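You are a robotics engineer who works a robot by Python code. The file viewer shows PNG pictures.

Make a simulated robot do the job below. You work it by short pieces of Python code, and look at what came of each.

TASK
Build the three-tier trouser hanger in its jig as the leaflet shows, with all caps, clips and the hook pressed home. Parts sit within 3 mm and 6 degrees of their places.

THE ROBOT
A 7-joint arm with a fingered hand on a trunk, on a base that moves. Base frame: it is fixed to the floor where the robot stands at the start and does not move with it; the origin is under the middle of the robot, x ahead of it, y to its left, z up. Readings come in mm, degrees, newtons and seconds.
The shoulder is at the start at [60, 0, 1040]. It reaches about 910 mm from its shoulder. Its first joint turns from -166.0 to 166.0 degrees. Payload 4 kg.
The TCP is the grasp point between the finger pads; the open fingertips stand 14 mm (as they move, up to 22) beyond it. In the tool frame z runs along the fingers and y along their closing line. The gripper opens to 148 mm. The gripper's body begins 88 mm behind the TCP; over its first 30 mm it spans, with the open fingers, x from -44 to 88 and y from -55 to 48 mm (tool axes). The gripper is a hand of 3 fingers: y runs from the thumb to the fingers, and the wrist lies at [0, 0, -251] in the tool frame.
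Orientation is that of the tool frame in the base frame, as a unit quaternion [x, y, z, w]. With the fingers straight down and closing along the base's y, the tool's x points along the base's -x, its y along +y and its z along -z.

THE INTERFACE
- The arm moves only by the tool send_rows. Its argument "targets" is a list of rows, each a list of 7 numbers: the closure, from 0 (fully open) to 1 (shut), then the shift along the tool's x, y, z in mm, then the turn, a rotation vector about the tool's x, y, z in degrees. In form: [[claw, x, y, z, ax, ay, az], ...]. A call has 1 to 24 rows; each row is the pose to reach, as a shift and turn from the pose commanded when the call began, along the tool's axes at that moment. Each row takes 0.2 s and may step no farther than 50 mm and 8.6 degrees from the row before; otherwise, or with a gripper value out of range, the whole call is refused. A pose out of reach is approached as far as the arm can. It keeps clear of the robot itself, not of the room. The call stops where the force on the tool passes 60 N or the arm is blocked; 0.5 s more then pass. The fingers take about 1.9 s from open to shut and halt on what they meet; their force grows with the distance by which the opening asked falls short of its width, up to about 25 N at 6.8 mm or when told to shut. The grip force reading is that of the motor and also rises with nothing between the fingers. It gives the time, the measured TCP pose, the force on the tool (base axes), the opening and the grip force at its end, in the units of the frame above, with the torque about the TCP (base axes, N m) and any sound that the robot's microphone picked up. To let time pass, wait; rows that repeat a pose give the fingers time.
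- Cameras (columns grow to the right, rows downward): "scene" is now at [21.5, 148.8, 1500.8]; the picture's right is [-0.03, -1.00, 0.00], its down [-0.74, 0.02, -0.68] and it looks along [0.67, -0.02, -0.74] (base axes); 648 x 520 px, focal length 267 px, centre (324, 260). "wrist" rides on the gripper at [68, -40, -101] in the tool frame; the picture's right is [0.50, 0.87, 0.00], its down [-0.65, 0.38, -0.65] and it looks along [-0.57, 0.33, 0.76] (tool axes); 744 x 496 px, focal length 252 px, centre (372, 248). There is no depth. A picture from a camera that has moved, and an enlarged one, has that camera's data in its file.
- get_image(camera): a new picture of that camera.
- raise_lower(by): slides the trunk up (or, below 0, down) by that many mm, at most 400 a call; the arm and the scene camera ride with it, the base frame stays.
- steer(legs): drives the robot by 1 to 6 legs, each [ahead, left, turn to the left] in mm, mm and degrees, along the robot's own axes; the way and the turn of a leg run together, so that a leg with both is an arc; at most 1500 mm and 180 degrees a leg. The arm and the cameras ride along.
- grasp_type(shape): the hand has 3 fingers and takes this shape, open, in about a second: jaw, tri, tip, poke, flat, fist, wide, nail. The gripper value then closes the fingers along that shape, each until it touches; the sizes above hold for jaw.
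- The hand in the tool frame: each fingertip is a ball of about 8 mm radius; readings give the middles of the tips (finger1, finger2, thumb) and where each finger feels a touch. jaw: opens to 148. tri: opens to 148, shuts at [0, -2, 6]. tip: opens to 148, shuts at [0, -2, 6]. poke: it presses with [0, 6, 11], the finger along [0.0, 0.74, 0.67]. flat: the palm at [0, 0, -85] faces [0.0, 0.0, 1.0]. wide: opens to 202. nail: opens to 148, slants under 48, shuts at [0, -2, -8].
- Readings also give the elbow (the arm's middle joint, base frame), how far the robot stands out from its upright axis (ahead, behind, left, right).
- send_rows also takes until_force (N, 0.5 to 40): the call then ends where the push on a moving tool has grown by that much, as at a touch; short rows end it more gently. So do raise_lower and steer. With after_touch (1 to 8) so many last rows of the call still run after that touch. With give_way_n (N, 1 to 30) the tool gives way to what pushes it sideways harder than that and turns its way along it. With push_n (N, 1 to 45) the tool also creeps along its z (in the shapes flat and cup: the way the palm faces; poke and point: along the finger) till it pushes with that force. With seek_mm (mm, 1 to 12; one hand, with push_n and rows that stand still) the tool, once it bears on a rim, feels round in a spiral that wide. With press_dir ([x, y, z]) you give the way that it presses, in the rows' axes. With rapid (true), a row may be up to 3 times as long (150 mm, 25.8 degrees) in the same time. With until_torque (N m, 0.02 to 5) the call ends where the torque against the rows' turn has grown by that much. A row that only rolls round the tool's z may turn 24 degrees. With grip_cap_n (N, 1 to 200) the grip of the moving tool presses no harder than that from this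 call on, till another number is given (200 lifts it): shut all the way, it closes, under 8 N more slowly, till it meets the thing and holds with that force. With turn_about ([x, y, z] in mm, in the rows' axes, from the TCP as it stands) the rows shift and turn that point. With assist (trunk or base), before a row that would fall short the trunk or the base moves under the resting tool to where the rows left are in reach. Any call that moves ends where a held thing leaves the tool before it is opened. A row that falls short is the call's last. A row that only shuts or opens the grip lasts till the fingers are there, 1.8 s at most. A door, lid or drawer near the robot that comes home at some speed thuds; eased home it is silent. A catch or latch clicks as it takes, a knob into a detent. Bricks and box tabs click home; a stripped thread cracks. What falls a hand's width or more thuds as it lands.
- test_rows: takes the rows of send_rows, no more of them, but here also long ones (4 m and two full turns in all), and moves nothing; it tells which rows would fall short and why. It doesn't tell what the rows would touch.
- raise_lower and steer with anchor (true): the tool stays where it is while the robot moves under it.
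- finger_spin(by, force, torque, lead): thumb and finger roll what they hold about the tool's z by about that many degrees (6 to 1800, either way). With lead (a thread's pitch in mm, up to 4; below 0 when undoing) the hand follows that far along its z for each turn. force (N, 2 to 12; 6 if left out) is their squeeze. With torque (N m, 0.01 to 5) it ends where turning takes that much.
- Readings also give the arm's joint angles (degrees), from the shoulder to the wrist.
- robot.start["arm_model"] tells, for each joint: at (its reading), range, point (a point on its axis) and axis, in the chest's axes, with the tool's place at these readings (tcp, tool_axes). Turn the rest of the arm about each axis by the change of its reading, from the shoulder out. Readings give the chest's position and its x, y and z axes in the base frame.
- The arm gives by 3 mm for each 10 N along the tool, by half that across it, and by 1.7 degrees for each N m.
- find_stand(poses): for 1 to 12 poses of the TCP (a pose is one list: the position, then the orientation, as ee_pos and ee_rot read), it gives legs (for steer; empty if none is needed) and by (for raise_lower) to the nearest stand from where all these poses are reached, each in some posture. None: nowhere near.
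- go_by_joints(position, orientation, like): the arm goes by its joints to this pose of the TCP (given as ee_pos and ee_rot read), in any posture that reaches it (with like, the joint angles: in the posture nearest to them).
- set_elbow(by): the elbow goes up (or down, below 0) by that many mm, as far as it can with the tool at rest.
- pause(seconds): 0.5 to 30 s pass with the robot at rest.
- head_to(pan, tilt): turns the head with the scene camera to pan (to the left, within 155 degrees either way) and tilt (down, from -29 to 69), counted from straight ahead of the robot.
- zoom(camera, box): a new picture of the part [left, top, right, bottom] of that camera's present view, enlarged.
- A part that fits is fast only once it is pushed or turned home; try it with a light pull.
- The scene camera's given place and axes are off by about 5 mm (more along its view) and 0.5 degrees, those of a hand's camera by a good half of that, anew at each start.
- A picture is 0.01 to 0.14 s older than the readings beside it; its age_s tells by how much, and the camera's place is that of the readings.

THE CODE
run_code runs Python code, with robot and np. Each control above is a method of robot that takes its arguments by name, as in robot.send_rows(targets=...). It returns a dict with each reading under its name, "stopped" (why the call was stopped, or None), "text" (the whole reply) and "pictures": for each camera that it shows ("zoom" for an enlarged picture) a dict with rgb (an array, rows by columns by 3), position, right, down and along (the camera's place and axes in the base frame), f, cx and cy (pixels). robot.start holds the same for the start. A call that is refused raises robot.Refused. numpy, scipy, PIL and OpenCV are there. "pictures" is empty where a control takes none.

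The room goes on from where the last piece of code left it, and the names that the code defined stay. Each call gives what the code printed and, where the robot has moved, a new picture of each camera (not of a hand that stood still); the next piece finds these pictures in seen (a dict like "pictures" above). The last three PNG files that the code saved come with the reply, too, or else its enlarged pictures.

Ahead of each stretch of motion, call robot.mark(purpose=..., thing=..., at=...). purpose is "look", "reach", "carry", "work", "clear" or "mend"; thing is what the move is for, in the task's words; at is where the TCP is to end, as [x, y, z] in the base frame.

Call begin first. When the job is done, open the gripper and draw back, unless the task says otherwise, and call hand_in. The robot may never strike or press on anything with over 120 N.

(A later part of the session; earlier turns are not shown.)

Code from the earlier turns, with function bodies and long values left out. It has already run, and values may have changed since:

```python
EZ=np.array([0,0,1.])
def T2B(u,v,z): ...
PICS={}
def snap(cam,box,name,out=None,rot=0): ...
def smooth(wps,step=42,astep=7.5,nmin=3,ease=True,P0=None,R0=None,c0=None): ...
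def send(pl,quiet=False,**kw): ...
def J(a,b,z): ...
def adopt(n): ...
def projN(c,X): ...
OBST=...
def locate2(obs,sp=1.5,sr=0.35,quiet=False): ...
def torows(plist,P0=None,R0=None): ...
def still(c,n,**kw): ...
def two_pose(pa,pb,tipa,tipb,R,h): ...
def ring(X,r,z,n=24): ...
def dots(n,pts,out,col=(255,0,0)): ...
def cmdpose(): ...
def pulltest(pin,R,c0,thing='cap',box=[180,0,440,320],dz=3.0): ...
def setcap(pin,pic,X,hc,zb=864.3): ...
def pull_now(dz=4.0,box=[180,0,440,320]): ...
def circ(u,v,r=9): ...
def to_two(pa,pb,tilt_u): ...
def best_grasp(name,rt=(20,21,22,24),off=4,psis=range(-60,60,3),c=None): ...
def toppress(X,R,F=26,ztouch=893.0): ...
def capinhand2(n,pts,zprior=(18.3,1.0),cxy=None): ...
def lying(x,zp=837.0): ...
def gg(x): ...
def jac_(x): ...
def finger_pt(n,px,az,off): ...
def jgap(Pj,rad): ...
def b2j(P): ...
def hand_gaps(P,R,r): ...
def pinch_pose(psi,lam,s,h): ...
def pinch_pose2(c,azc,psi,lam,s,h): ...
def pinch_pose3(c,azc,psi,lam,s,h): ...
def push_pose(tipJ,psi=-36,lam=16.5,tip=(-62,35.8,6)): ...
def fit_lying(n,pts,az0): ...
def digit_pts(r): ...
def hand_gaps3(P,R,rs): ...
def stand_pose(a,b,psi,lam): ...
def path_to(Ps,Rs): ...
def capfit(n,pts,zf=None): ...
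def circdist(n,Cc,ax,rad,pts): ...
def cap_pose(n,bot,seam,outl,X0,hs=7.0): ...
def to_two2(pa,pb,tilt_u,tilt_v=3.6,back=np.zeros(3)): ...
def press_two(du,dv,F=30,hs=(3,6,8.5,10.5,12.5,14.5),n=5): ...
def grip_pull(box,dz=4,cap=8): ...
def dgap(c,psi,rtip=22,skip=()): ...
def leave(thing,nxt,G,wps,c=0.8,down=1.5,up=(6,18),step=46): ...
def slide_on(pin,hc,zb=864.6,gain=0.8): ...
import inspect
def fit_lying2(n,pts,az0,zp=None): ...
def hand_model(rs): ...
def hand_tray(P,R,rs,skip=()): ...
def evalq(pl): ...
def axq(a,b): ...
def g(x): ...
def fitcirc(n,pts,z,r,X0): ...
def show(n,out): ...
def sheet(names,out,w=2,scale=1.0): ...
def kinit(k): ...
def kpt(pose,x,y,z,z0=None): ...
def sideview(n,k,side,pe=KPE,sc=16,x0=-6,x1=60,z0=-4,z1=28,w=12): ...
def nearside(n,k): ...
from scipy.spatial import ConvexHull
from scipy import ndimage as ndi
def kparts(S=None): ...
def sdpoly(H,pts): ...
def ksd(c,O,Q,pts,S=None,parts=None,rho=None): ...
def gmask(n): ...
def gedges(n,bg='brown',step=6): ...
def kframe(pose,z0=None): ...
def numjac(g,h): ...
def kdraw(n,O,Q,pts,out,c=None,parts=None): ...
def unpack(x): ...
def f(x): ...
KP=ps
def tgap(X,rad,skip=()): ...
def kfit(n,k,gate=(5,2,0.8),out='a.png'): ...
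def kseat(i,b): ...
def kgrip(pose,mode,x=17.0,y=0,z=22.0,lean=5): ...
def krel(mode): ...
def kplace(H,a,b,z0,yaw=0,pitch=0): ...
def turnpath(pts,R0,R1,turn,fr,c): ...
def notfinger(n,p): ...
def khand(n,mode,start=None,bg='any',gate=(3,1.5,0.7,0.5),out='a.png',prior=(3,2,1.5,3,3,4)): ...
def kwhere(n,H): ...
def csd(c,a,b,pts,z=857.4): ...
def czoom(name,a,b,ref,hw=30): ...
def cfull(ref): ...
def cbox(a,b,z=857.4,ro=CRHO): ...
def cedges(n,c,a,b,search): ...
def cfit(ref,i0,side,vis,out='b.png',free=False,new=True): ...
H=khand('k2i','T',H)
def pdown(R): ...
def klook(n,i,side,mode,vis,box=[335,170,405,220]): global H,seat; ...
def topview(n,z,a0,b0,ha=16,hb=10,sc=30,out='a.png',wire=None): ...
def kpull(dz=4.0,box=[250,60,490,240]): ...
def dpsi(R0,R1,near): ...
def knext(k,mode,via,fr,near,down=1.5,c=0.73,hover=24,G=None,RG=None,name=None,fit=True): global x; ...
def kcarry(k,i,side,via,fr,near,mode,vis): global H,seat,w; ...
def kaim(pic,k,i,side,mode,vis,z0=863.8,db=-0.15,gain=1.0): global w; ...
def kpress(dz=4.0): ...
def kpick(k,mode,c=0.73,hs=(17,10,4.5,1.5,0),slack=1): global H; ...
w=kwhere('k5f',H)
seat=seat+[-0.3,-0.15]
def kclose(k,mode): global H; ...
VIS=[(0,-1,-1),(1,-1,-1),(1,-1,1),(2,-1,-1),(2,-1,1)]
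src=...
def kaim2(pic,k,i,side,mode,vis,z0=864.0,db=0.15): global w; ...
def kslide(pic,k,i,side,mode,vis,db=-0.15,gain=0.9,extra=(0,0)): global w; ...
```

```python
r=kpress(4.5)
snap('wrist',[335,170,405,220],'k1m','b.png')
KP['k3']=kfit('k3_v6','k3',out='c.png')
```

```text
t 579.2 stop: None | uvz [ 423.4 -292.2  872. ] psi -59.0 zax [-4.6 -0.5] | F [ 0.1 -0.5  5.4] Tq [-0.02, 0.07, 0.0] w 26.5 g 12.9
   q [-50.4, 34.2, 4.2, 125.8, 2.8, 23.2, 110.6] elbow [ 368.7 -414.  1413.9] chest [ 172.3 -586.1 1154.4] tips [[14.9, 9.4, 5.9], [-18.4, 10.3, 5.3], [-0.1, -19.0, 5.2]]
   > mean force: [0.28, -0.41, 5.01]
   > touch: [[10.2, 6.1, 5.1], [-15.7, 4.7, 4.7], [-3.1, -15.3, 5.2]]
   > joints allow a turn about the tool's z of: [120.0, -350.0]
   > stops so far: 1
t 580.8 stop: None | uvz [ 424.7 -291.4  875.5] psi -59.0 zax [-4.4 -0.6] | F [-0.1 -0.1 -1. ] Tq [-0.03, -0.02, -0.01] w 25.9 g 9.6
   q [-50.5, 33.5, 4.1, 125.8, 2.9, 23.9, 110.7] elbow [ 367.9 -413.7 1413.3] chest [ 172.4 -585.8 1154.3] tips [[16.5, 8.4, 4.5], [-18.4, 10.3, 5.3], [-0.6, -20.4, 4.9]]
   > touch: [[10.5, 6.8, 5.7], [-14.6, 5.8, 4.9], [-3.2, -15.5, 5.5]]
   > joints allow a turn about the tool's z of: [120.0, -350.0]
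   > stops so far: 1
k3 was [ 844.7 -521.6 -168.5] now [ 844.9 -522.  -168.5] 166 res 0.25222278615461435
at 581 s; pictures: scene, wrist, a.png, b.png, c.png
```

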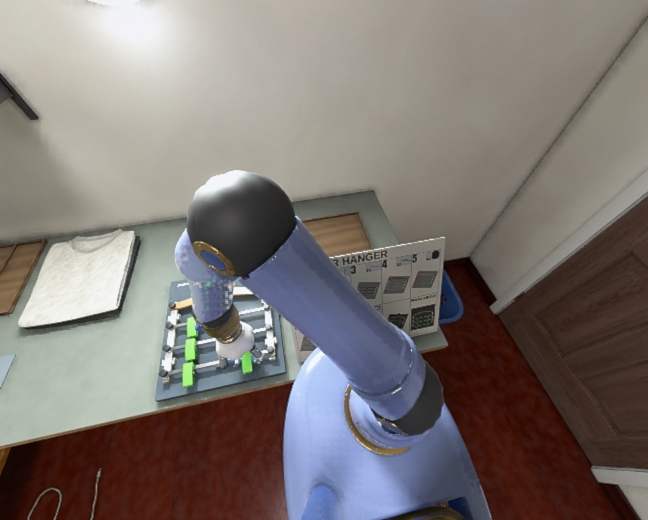

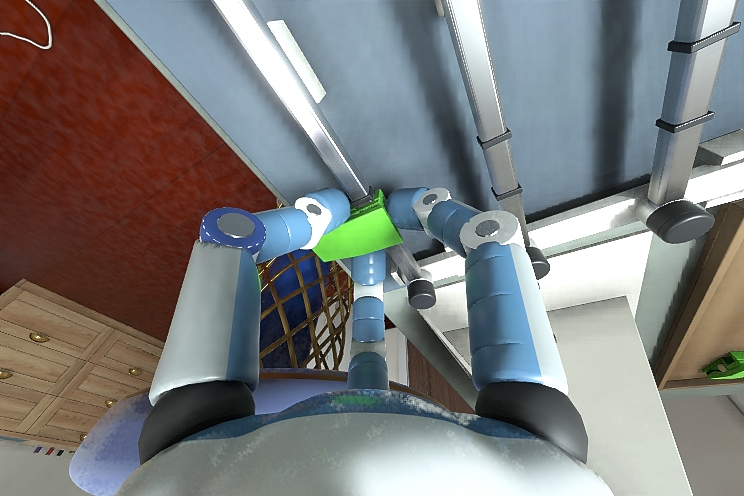

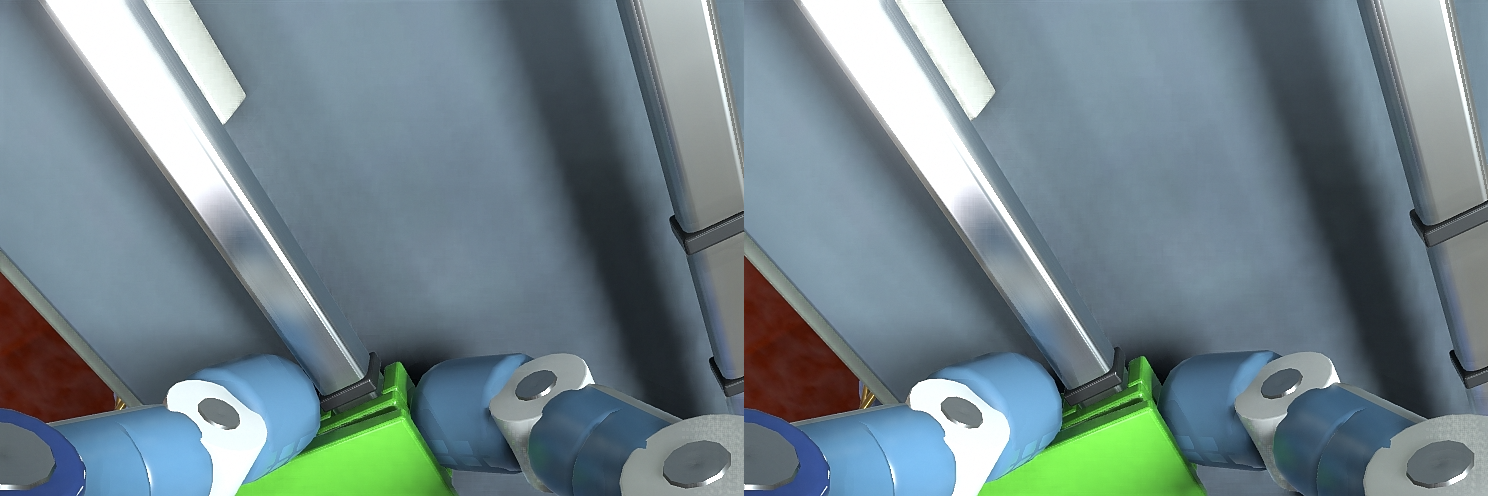

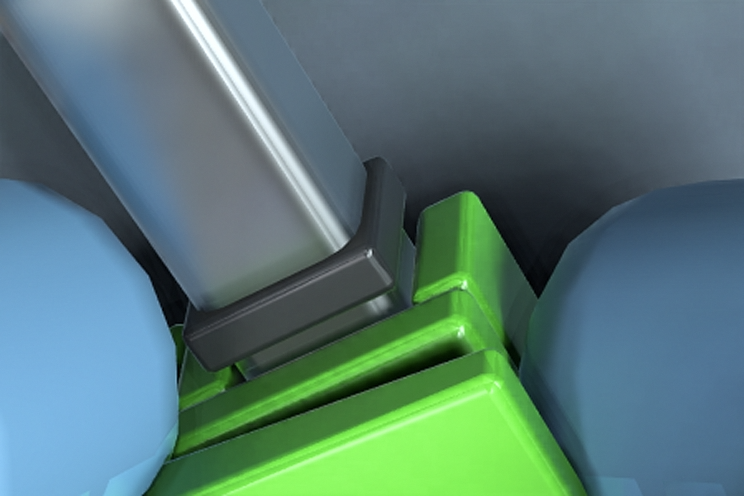

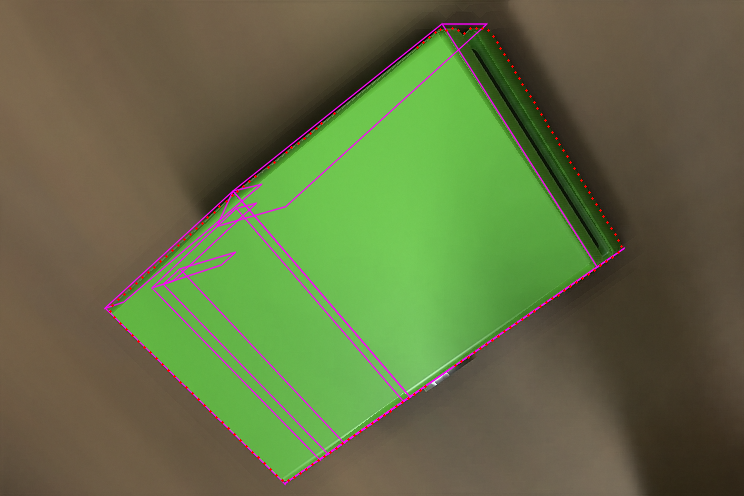

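```python
KB=[220,110,490,290]
r=knext('k3','F',[T2B(490,-295,914),T2B(670,-370,913),T2B(795,-495,890)],[0.1,0.5,0.92],10,down=1.6)
```

```text
rows 16 leaf gaps [ 83.  83.  59. 171.  52.] end swivel -2 end q [-5. 67.  3. 53. -3. 65. 56.] margins [113.  51. 143.  21. 161.  50.  61.] OK
rows 13 leaf gaps [ 84.  82.  57. 170.  50.] end swivel -2 end q [-4. 67.  3. 54. -3. 64. 56.] margins [116.  51. 143.  23. 161.  51.  64.] OK
t 586.6 stop: None | uvz [ 828.1 -527.4  868.8] psi -48.9 zax [-5.2 -1.3] | F [ 0.8 -0.3 -0.1] Tq [-0.01, 0.0, 0.01] w 40.8 g 0.1
   q [-5.2, 66.8, 0.7, 54.1, -1.6, 64.3, 55.3] elbow [ 557.6 -554.8 1252.9] chest [ 172.4 -585.9 1154.3] tips [[24.1, 13.6, 6.2], [-24.6, 14.1, 6.2], [0.1, -27.9, 6.2]]
   > joints allow a turn about the tool's z of: [130.0, -250.0]
   > stops so far: 1
   swivel -1 leaf gaps [ 85.  86. 248. 309. 283.]
k3 was [ 844.9 -522.  -168.5] now [ 845.7 -519.7 -168.5] 74 res 0.07082474681831685
at 587 s; pictures: scene, wrist, a.png
```

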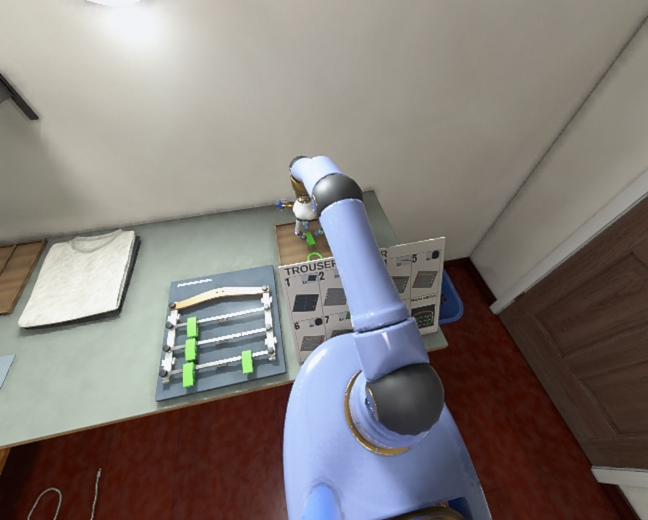

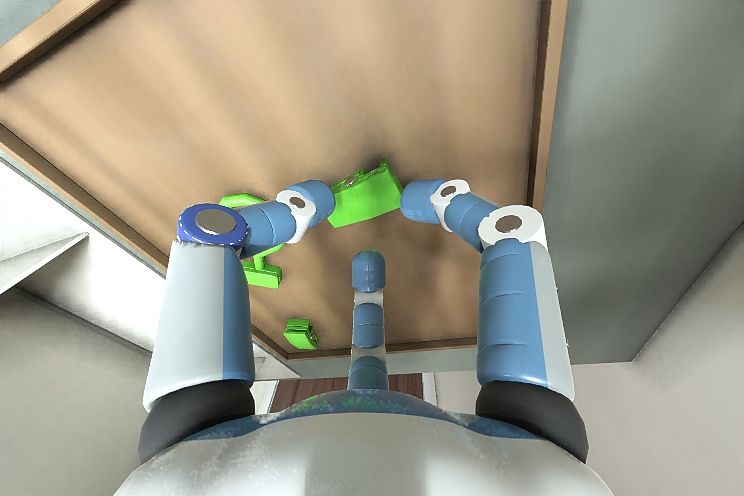

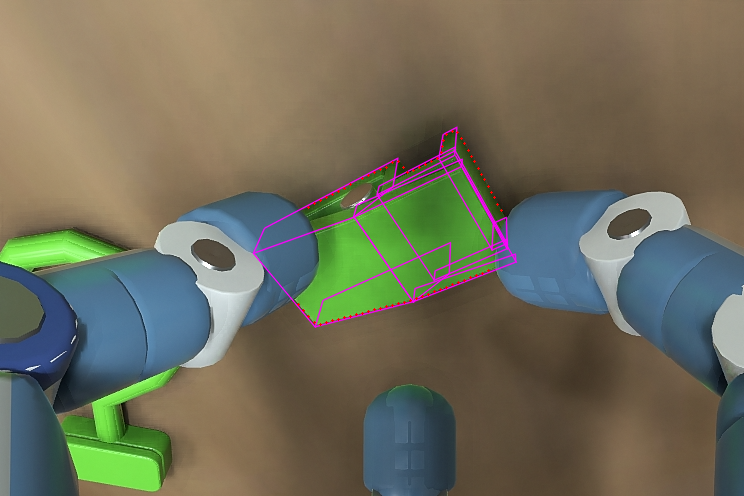

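```python
snap('wrist',[225,235,315,300],'hook_v9')
ok=kpick('k3','F')
if ok:
    del OBST['k3']
    VIS=[(1,-1,-1),(2,-1,-1),(2,-1,1)]
    kcarry('k3',1,-1,[T2B(805,-500,890),T2B(680,-370,914),T2B(560,-300,912)],[0.08,0.5,0.9],-11,'F',VIS)
```

```text
t 590.0 stop: None | uvz [ 830.2 -521.1  845.1] psi -48.3 zax [-4.9 -0.9] | F [ 0.6  0.6 -1. ] Tq [-0.04, -0.0, 0.0] w 28.0 g 4.8
   q [-5.4, 69.7, 0.9, 52.6, -1.4, 62.7, 55.0] elbow [ 564.1 -550.9 1236.2] chest [ 172.6 -586.  1154.3] tips [[17.7, 10.3, 4.7], [-16.7, 10.1, 6.5], [0.2, -20.0, 5.6]]
   > mean force: [0.16, 0.28, 0.0]
   > touch: [[13.3, 6.2, 4.0], [-14.4, 5.1, 5.8], [-2.7, -16.0, 5.5]]
   > joints allow a turn about the tool's z of: [130.0, -250.0]
   > stops so far: 1
shift,turn [ 0.8 -0.5  0.4  0.5  0.9  1.3] 91 res 0.04 tips in clip [[-4.3, 1.1, 12.1], [26.0, 17.4, 13.2], [25.6, -17.1, 14.5]]
rows 16 leaf gaps [ 73.  73.  68. 170.  55.] end swivel -2 end q [-42.  35.   3. 117.   6.  33. 101.] margins [122.  49. 144.  30. 158.  51.  71.] OK
t 593.5 stop: None | uvz [ 488. -291.  893.] psi -60.8 zax [-6.5  0.4] | F [ 0.  -0.3 -0.1] Tq [0.02, -0.05, -0.03] w 28.6 g 6.6
   q [-42.3, 35.0, 3.7, 117.0, 5.5, 32.4, 101.6] elbow [ 397.5 -432.4 1410.4] chest [ 172.4 -585.8 1154.7] tips [[16.0, 9.9, 4.2], [-18.0, 9.2, 4.7], [0.2, -20.0, 5.6]]
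   > touch: [[11.8, 7.0, 5.5], [-14.8, 4.1, 4.2], [-3.3, -15.5, 4.7]]
   > joints allow a turn about the tool's z of: [120.0, -330.0]
   > stops so far: 1
   swivel -2 leaf gaps [230.  84.  74. 173.  58.]
shift,turn [ 0.5 -0.2  0.7  1.4  0.4 -1.4] 84 res 0.06 tips in clip [[-3.2, 1.2, 11.8], [26.4, 17.7, 14.1], [25.4, -16.7, 14.2]]
pose error [ 0.2 -1.1  0.1] [0.  0.1 0. ] rods [-0.  -0.   0.   1.2 -0.1 -1. ] n [14, 30, 30] res 0.07 
seat [-32.1 -73.8]
saddle [-33.1 -75.9 872.3] yaw -1.4 jaw down -0.3 roll 1.3
at 594 s; pictures: scene, wrist, c.png, a.png, b.png
```

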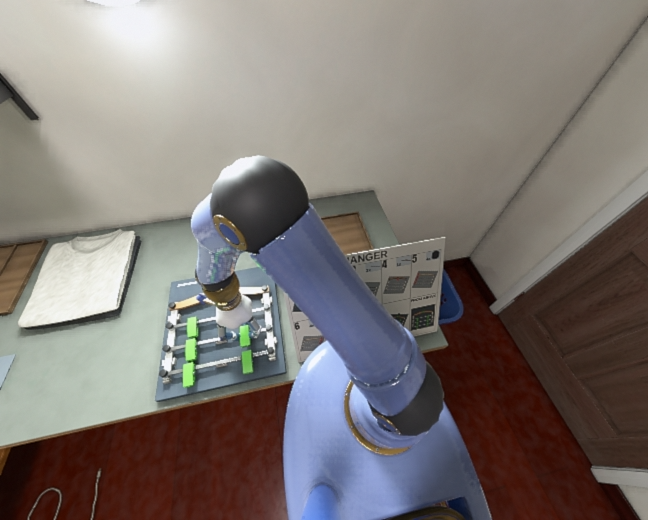

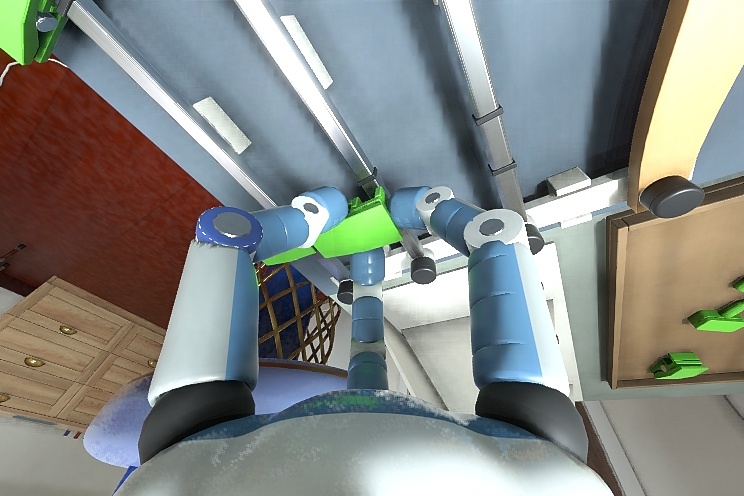

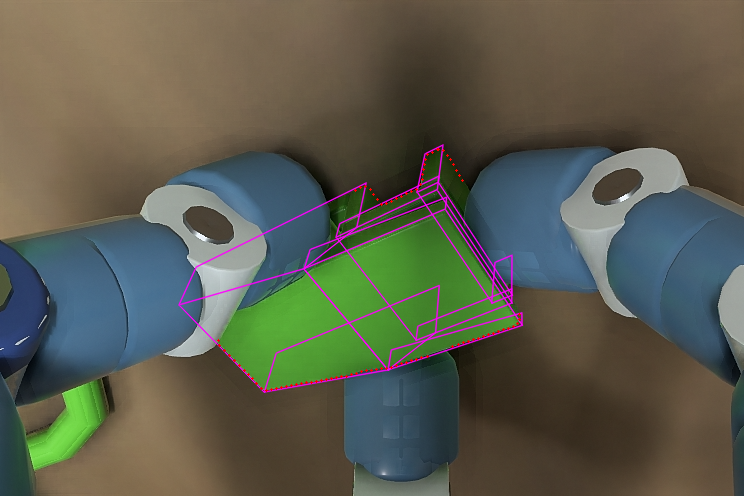

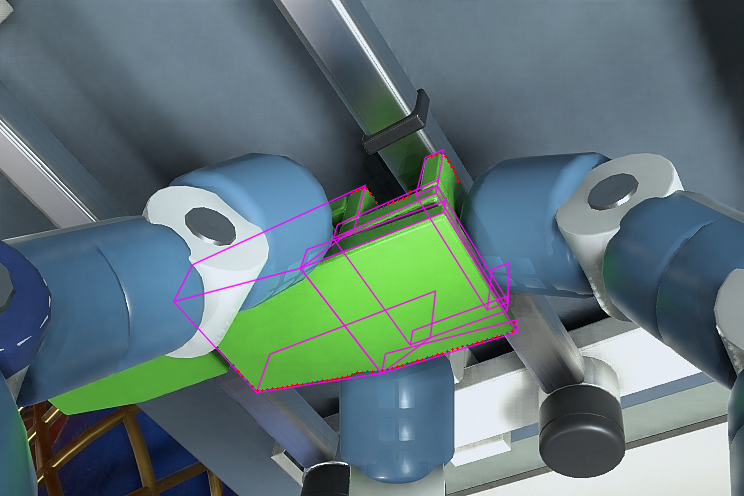

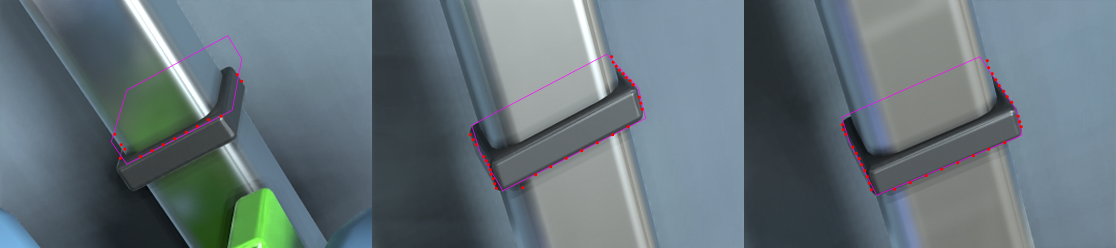

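```python
def cscore(n,c,a,b,cache={}):
    if cache.get(n,(None,))[0] is not PICS[n]: cache[n]=(PICS[n],ndi.gaussian_filter(np.log(np.asarray(PICS[n]['rgb']).astype(float).mean(2)+15),2.5))
    im=cache[n][1];W=cbox(a,b,ro=0.15);uv=projN(c,W);h=ConvexHull(uv).vertices;ctr=uv.mean(0);s=0
    for i,j in zip(h,np.roll(h,-1)):
        L=np.linalg.norm(W[i]-W[j]);d=uv[j]-uv[i];nn=np.array([d[1],-d[0]])/np.linalg.norm(d);nn*=np.sign(nn@(uv[i]-ctr))
        if L>5 and max(W[i][2],W[j][2])<855: continue
        p=uv[i]+np.outer(np.linspace(0.3,0.7,3) if L<5 else np.linspace(0.12,0.88,8),d);f_=lambda q: ndi.map_coordinates(im,[q[:,1],q[:,0]],order=1,mode='nearest')
        s+=np.clip(f_(p+nn*5)-f_(p-nn*5),-0.2,0.35).sum()
    return s
src=inspect.getsource(cfit).replace("    for search in (2.6,1.2,0.6):\n",
"    best=max((sum(cscore(n,corr(PICS[n],CAL,{key:np.r_[du*EU+dv*EV,0,0,0]}),*ab(x,i,sd,o)) for n,i,sd,o in obs if sd==side),du,dv) for du in np.arange(-4,4.1,0.5) for dv in np.arange(-4,4.1,0.5))\n    x[:3]=best[1]*EU+best[2]*EV\n    for search in (1.2,0.8,0.6):\n")
exec(src);cfit_src=src
seat=cfit('k3f',1,-1,VIS);print('seat',seat);w=kwhere('k3f',H)
```

```text
pose error [ 0.5 -2.2  0.1] [ 0.  -0.  -0.2] rods [ 0.   0.  -0.1  0.1  0.   0.2] n [17, 24, 25] res 0.08 
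seat [-32.2 -74.9]
saddle [-32.7 -77.  872.4] yaw -1.6 jaw down -0.2 roll 1.4
at 594 s; pictures: b.png
```

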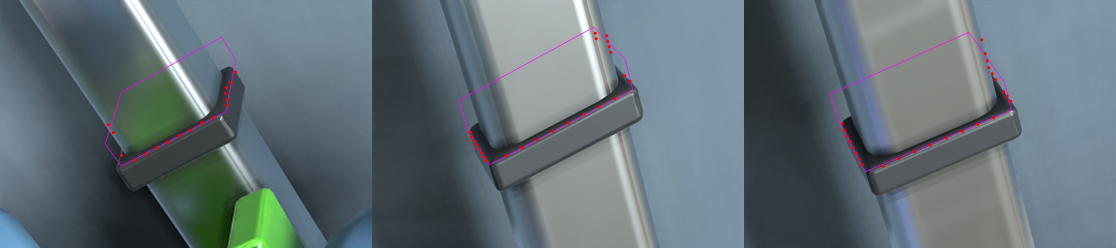

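```python
cscore0=cscore
def cscore(n,c,a,b):
    s=cscore0(n,c,a,b);im=cscore0.__defaults__[0][n][1];sg=np.sign(b2j(np.array(c['position']))[1]-b)
    A=np.linspace(-3,3,10);pi=projN(c,np.array([J(a+t,b+sg*0.6,862.5) for t in A]));po=projN(c,np.array([J(a+t,b+sg*2.3,861.4) for t in A]));pm=projN(c,np.array([J(a+t,b-sg*0.6,862.5) for t in A]))
    f_=lambda q: ndi.map_coordinates(im,[q[:,1],q[:,0]],order=1,mode='nearest')
    return s+2*np.clip(f_(po)-np.maximum(f_(pi),f_(pm)),-0.5,0.6).sum()
seat=cfit('k3f',1,-1,VIS);print('seat',seat);w=kwhere('k3f',H)
```

```text
pose error [ 0.5 -0.  -0.6] [-0.  -0.  -0.2] rods [-0.  -0.  -0.3 -0.1  0.3  0.1] n [25, 29, 30] res 0.04 
seat [-32.4 -75.1]
saddle [-32.7 -74.9 871.7] yaw -1.6 jaw down -0.2 roll 1.4
at 594 s; pictures: b.png
```

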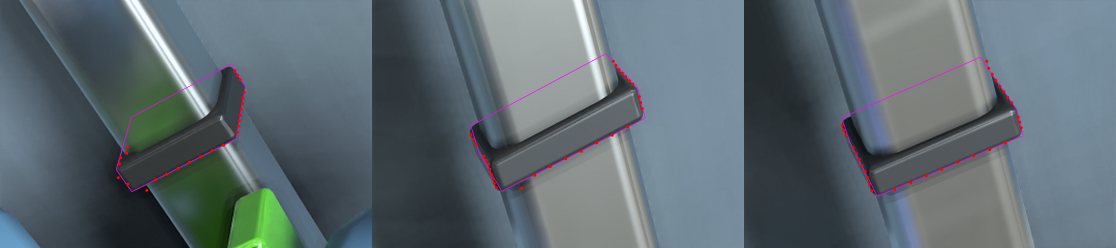

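```python
kaim2('k3f','k3',1,-1,'F',VIS)
```

```text
t 594.3 stop: None | uvz [ 489.3 -291.6  884.8] psi -59.6 zax [-6.4  1.4] | F [-1.4  0.6  0.2] Tq [0.04, 0.04, 0.0] w 27.8 g 6.9
   q [-40.9, 35.8, 4.6, 117.6, 5.7, 30.3, 99.5] elbow [ 402.  -437.  1407.7] chest [ 172.5 -585.9 1154.7] tips [[16.0, 9.9, 4.2], [-17.5, 9.8, 6.8], [0.2, -20.0, 5.6]]
   > touch: [[11.5, 6.7, 4.6], [-15.4, 4.8, 5.6], [-2.4, -15.4, 5.2]]
   > joints allow a turn about the tool's z of: [120.0, -330.0]
   > stops so far: 1
shift,turn [-0.1 -0.1 -0.1 -1.3  0.   0.3] 88 res 0.05 tips in clip [[-3.1, 1.4, 11.9], [26.1, 18.0, 12.4], [25.5, -16.7, 13.9]]
pose error [-0.3 -0.3  0.2] [-0.  -0.  -0.3] rods [ 0.   0.  -0.3 -0.1  0.3  0.1] n [26, 30, 29] res 0.05 
seat [-32.4 -75.1]
saddle [-31.4 -74.8 864.1] yaw -0.0 jaw down 0.0 roll -1.0
off [0.95, 0.32]
at 594 s; pictures: scene, wrist, a.png, b.png, c.png
```

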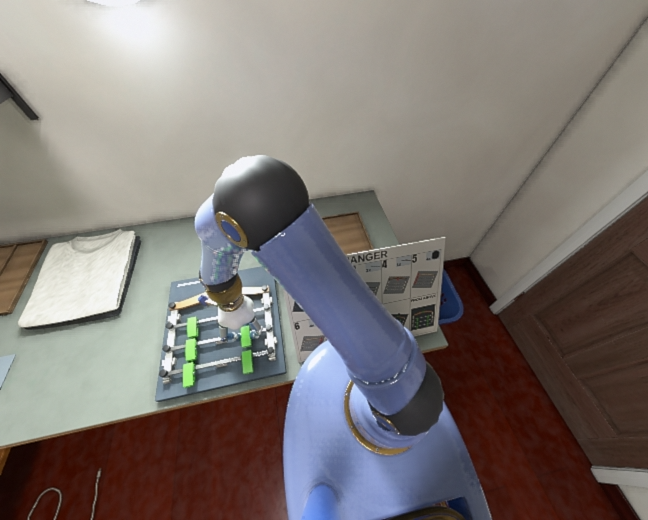

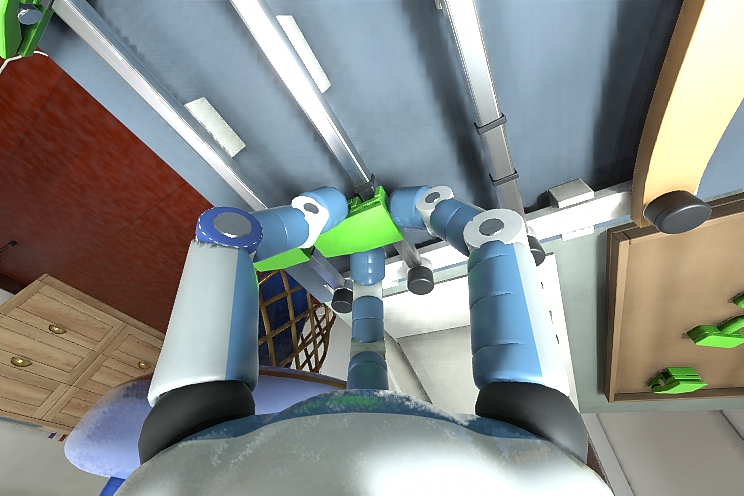

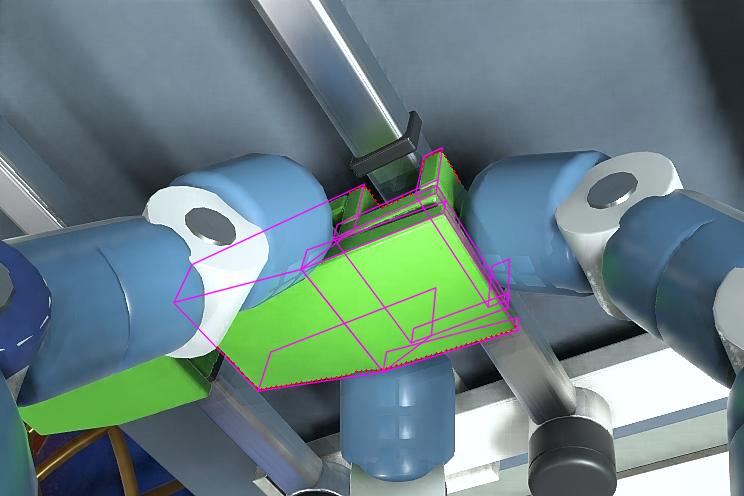

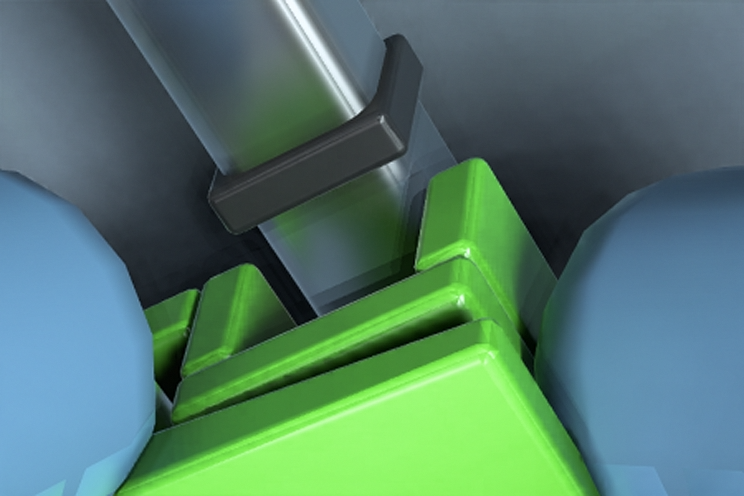

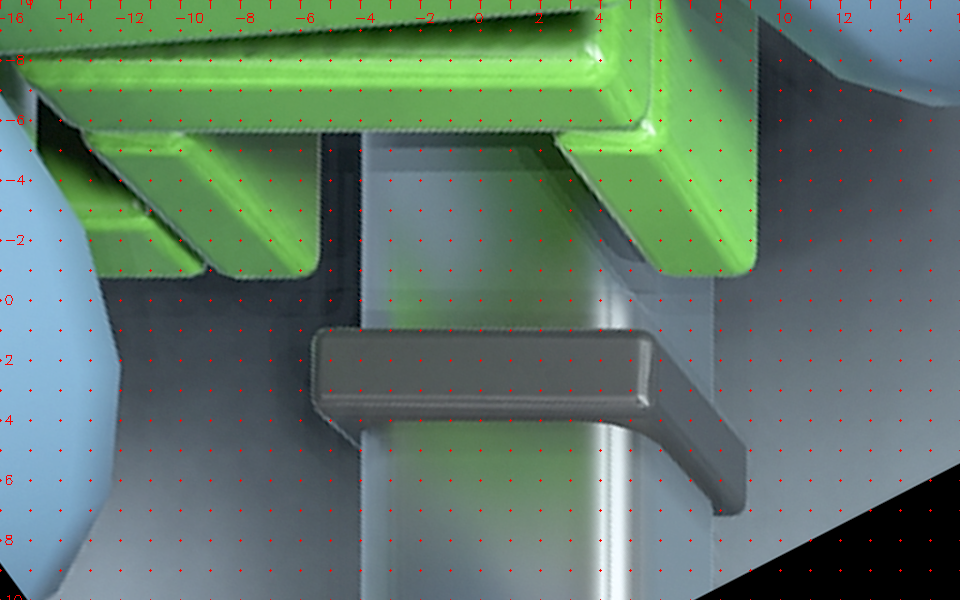

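```python
r=kslide('k3i','k3',1,-1,'F',VIS,db=0.1,gain=0.85)
```

```text
t 596.6 stop: stopped in row 9: the force on the tool changed by as much as was asked; the commanded pose now lies on the row's line, as far along as the tool got | uvz [ 488.2 -292.4  874.4] psi -59.6 zax [-6.4  1.4] | F [-0.8  0.3  2.3] Tq [-0.02, 0.02, 0.02] w 27.5 g 6.6
   q [-41.1, 37.4, 4.5, 117.6, 5.8, 28.8, 99.3] elbow [ 406.1 -426.8 1399.9] chest [ 172.4 -585.8 1154.7] tips [[16.9, 8.6, 5.2], [-18.1, 8.4, 5.9], [0.2, -20.0, 5.6]]
   > touch: [[12.4, 5.4, 5.3], [-13.5, 4.3, 6.5], [-3.9, -16.1, 5.6]]
   > joints allow a turn about the tool's z of: [120.0, -330.0]
   > heard: snap
   > stops so far: 1
   > stopped in row 9: the force on the tool changed by as much as was asked; the commanded pose now lies on the row's line, as far along as the tool got
shift,turn [ 0.3  0.  -0.2  1.   0.1  0.5] 87 res 0.03 tips in clip [[-3.4, -0.1, 11.1], [27.1, 17.0, 13.4], [25.1, -16.7, 14.4]]
pose error [0.3 0.3 0.1] [-0.  -0.  -0.2] rods [-0.   0.  -0.3 -0.2  0.3  0.1] n [22, 30, 29] res 0.05 
seat [-32.4 -75.2]
saddle [-32.4 -75.2 853. ] yaw 0.4 jaw down 0.1 roll 0.1
off [-0.05, -0.08]
at 597 s; pictures: scene, wrist, a.png, c.png, b.png
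```

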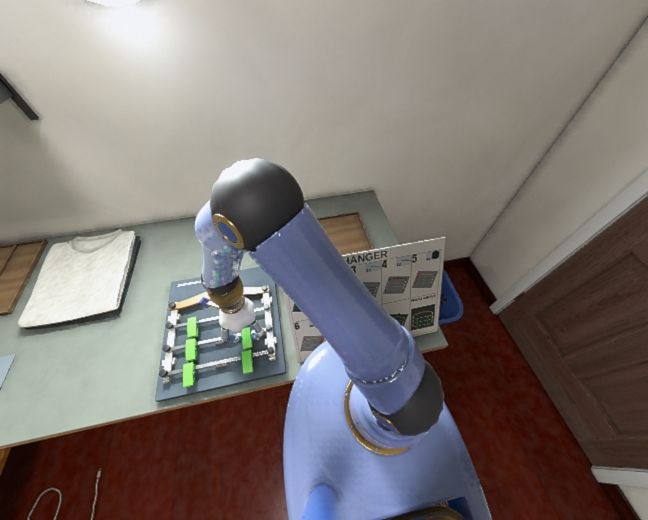

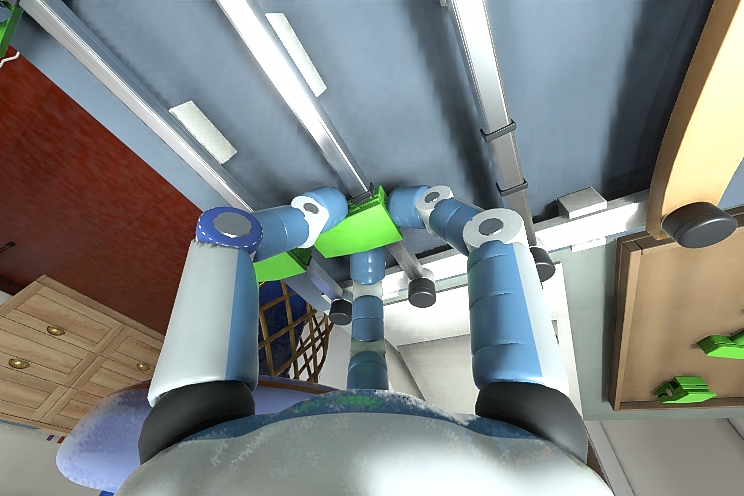

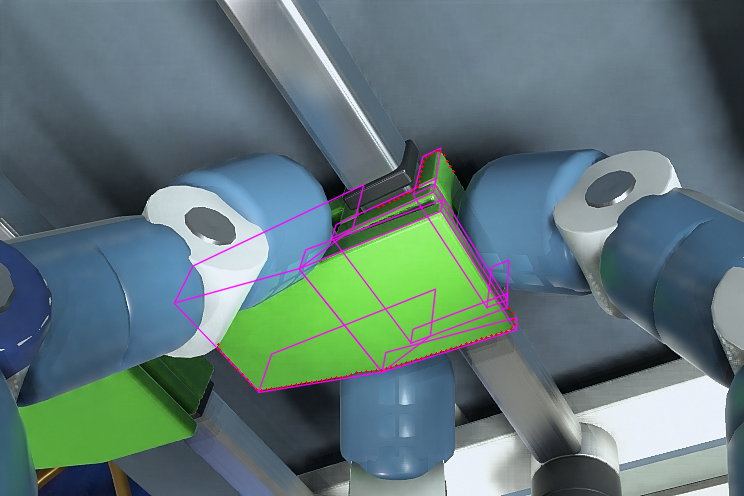

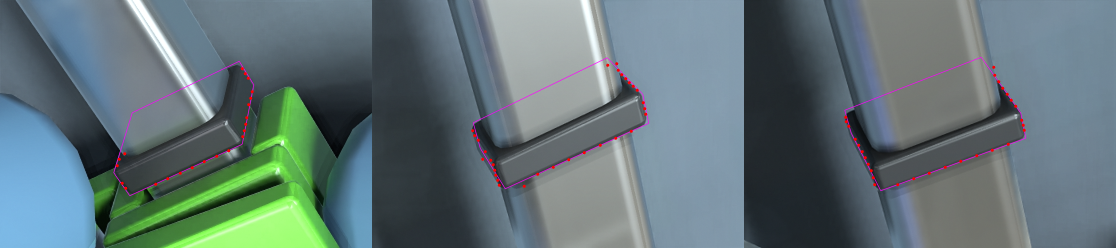

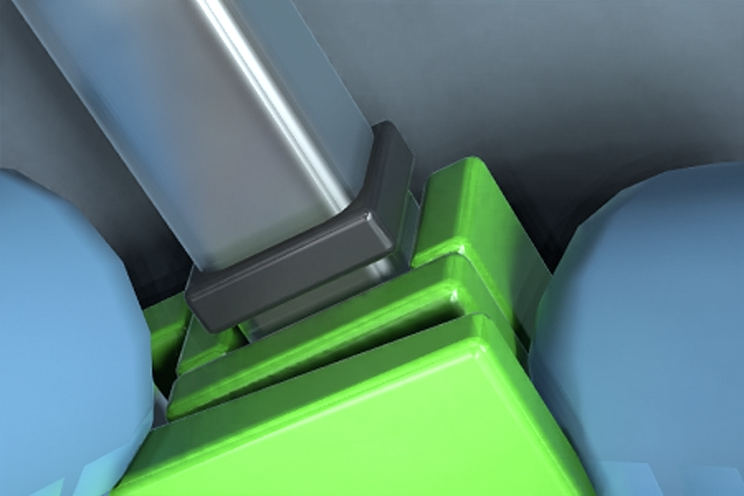

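```python
r=kpress(5.0)
snap('wrist',[335,170,405,220],'k3m','b.png')
print(kfit('k6_v5','k6',out='c.png'))
```

```text
t 597.4 stop: None | uvz [ 488.4 -293.   871.3] psi -59.6 zax [-6.4  1.4] | F [ 0.2 -0.5  4.8] Tq [-0.0, 0.04, -0.02] w 28.8 g 12.8
   q [-41.1, 37.6, 4.5, 117.6, 5.9, 28.6, 99.2] elbow [ 409.7 -427.3 1400.9] chest [ 172.3 -586.1 1154.8] tips [[16.7, 9.2, 3.7], [-16.3, 8.6, 5.4], [0.2, -20.0, 5.6]]
   > mean force: [0.66, 0.76, 3.73]
   > touch: [[12.2, 5.9, 4.6], [-14.7, 5.4, 5.1], [-3.0, -15.9, 4.7]]
   > joints allow a turn about the tool's z of: [120.0, -330.0]
   > stops so far: 1
t 598.3 stop: None | uvz [ 487.6 -293.5  875.6] psi -59.5 zax [-6.5  1.3] | F [ 0.4 -0.2 -2.4] Tq [-0.03, -0.0, 0.03] w 27.5 g 13.6
   q [-41.2, 36.9, 4.4, 117.7, 5.9, 29.2, 99.3] elbow [ 404.8 -430.4 1404.8] chest [ 172.5 -585.9 1154.7] tips [[15.1, 9.4, 5.5], [-16.3, 8.6, 5.4], [0.2, -20.0, 5.6]]
   > touch: [[12.0, 6.0, 4.9], [-15.0, 3.8, 4.8], [-2.4, -16.2, 5.2]]
   > joints allow a turn about the tool's z of: [120.0, -330.0]
   > stops so far: 1
k6 was [ 694.6 -659.4 -105.5] now [ 693.9 -659.2 -104.7] 137 res 0.15835944206459562
[ 693.9 -659.2 -104.7]
at 598 s; pictures: scene, wrist, a.png, b.png, c.png
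```

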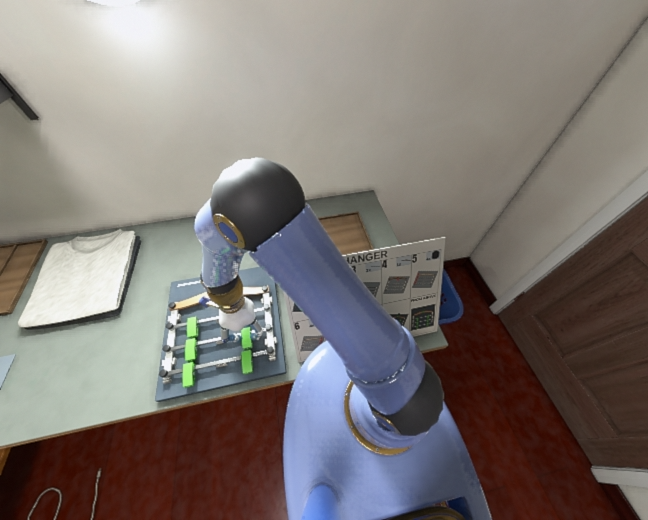

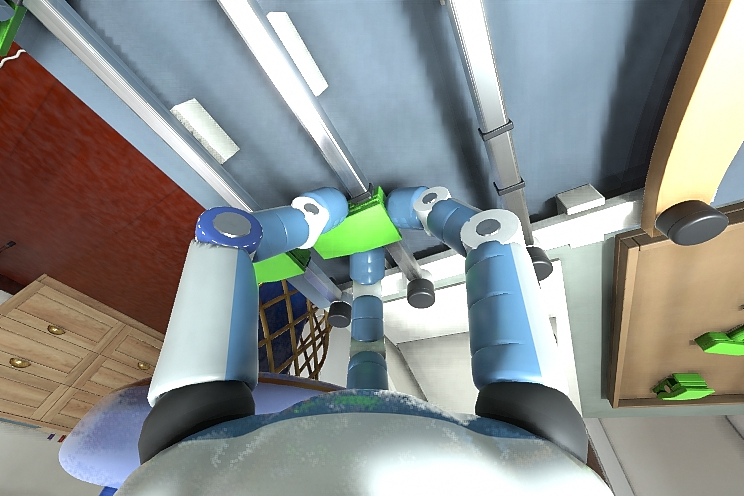

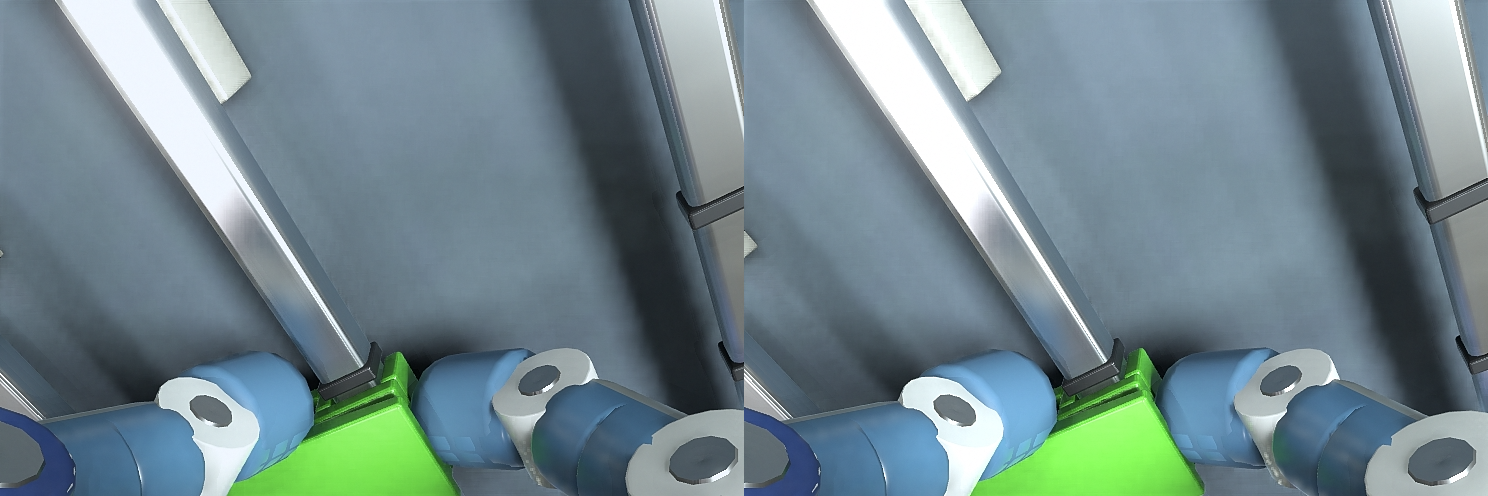

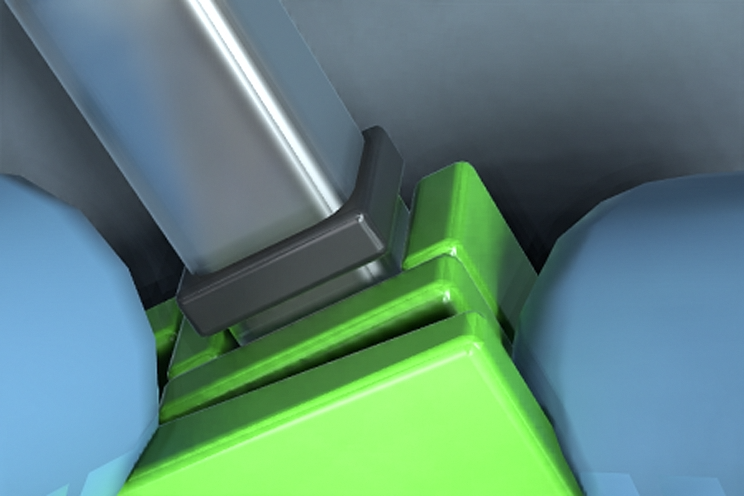

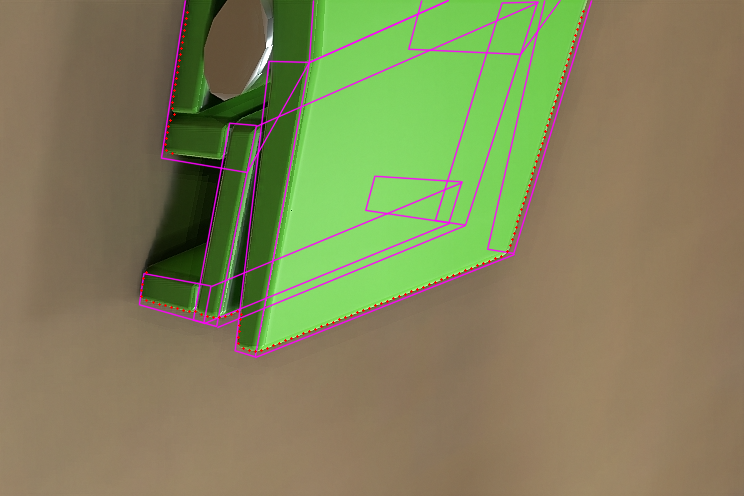

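```python
r=knext('k6','F',[T2B(550,-300,914),T2B(680,-400,912),T2B(695,-610,890)],[0.1,0.45,0.9],74,down=2.0)
```

```text
rows 17 leaf gaps [182.  73.  66. 105.  54.] end swivel -8 end q [ 18.  45.  12. 103. -23.  36.  -5.] margins [123.  73. 135.  29. 141.  65.  72.] OK
rows 14 leaf gaps [182.  77.  65. 105.  53.] end swivel -8 end q [ 18.  45.  11. 103. -23.  36.  -5.] margins [125.  73. 136.  32. 141.  65.  76.] OK
t 604.3 stop: None | uvz [ 692.  -674.2  867.5] psi 14.5 zax [-1.7 -4.7] | F [ 0.7 -0.1  0.1] Tq [-0.01, 0.0, -0.01] w 41.7 g 0.1
   q [17.3, 45.6, 11.3, 101.8, -22.3, 36.3, -5.3] elbow [ 490.2 -655.3 1362.7] chest [ 172.7 -586.1 1154.6] tips [[24.1, 13.8, 4.6], [-24.5, 14.1, 6.0], [-0.2, -27.9, 5.2]]
   > joints allow a turn about the tool's z of: [240.0, -200.0]
   > stops so far: 1
   swivel -8 leaf gaps [180.  78. 100. 108. 147.]
k6 was [ 694.6 -659.4 -105.5] now [ 694.6 -659.3 -105.3] 63 res 0.09398753816591643
at 604 s; pictures: scene, wrist, a.png
```

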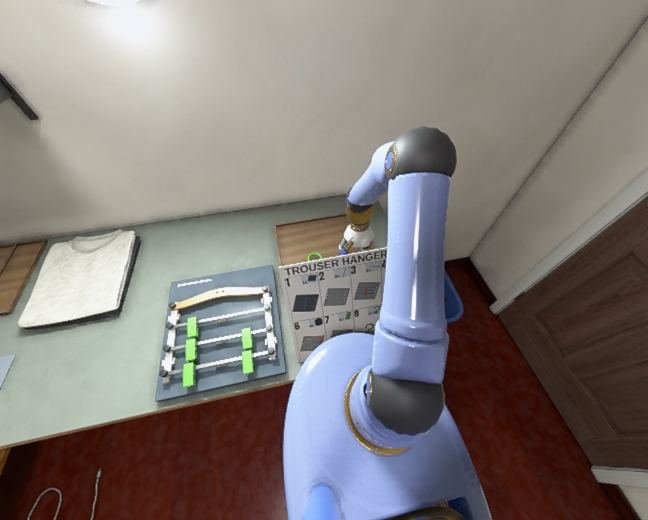

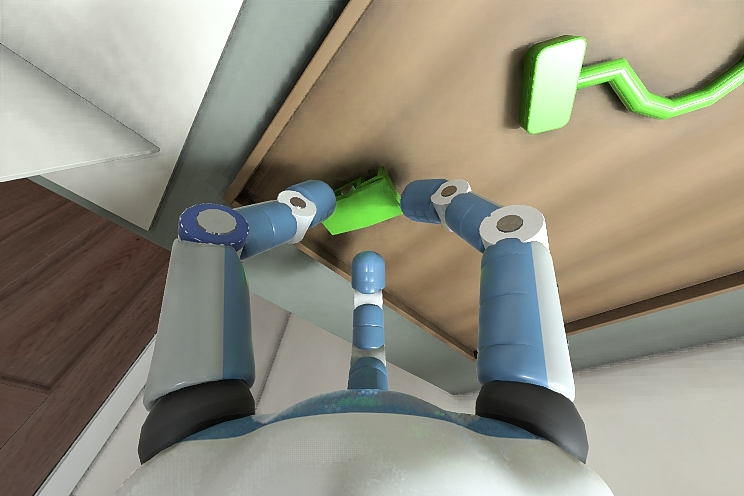

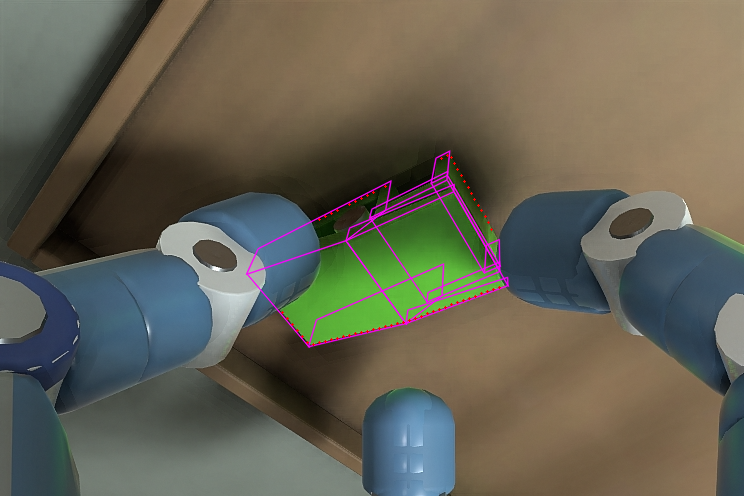

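```python
snap('wrist',[490,20,680,146],'hook_v10')
ok=kpick('k6','F')
if ok:
    snap('wrist',[520,20,730,160],'hook_v11')
    del OBST['k6']
    VIS=[(2,-1,-1)]
    kcarry('k6',2,-1,[T2B(697,-625,892),T2B(690,-410,914),T2B(615,-305,912)],[0.08,0.5,0.9],-74,'F',VIS)
```

```text
t 608.0 stop: None | uvz [ 689.9 -674.5  846.3] psi 14.5 zax [-1.2 -4.9] | F [-1.1  1.1 -0.1] Tq [-0.08, -0.0, -0.05] w 27.5 g 6.6
   q [16.3, 47.8, 9.9, 102.3, -23.2, 33.0, -4.0] elbow [ 497.8 -653.8 1354.4] chest [ 172.5 -586.  1154.6] tips [[18.2, 11.0, 4.6], [-18.0, 11.0, 4.6], [-0.3, -20.3, 5.7]]
   > mean force: [-0.06, 0.04, 0.46]
   > touch: [[14.0, 7.9, 2.3], [-15.2, 5.9, 4.4], [-2.8, -14.9, 5.3]]
   > joints allow a turn about the tool's z of: [240.0, -200.0]
   > stops so far: 1
shift,turn [ 0.5  0.8 -0.6  0.   1.  -0.4] 89 res 0.04 tips in clip [[-4.8, -0.5, 13.1], [26.2, 17.8, 16.3], [26.9, -18.1, 15.3]]
rows 17 leaf gaps [174.  67.  79. 106.  77.] end swivel -2 end q [-38.  40.   2. 105.   4.  40.  96.] margins [126.  71. 136.  42. 141.  64.  76.] OK
t 611.9 stop: None | uvz [ 551.8 -289.7  892.9] psi -59.0 zax [-6.5  0.1] | F [ 0.2 -0.1  0.2] Tq [0.01, 0.01, -0.02] w 27.4 g 6.6
   q [-38.3, 40.1, 2.1, 105.7, 4.6, 39.3, 95.5] elbow [ 421.1 -432.8 1388.7] chest [ 172.5 -585.9 1154.5] tips [[17.7, 10.3, 5.1], [-17.2, 10.2, 4.7], [-0.3, -20.3, 5.7]]
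   > touch: [[13.4, 7.4, 3.7], [-14.8, 4.5, 4.9], [-2.1, -15.1, 4.6]]
   > joints allow a turn about the tool's z of: [120.0, -320.0]
   > stops so far: 1
   swivel -1 leaf gaps [215.  84.  79. 194.  78.]
shift,turn [ 0.4 -0.6  0.2  0.9  2.4 -0.5] 79 res 0.05 tips in clip [[-4.4, -0.5, 11.6], [25.2, 17.4, 16.1], [26.5, -17.5, 15.8]]
pose error [0.3 0.2 0.5] [ 0. -0. -0.] rods [ 0. -0.  0.  0. -0. -0.] n [25] res 0.05 
seat [ 33. -75.]
saddle [ 32.8 -74.5 870.5] yaw -0.4 jaw down 2.0 roll 0.7
at 612 s; pictures: scene, wrist, c.png, a.png, b.png
```

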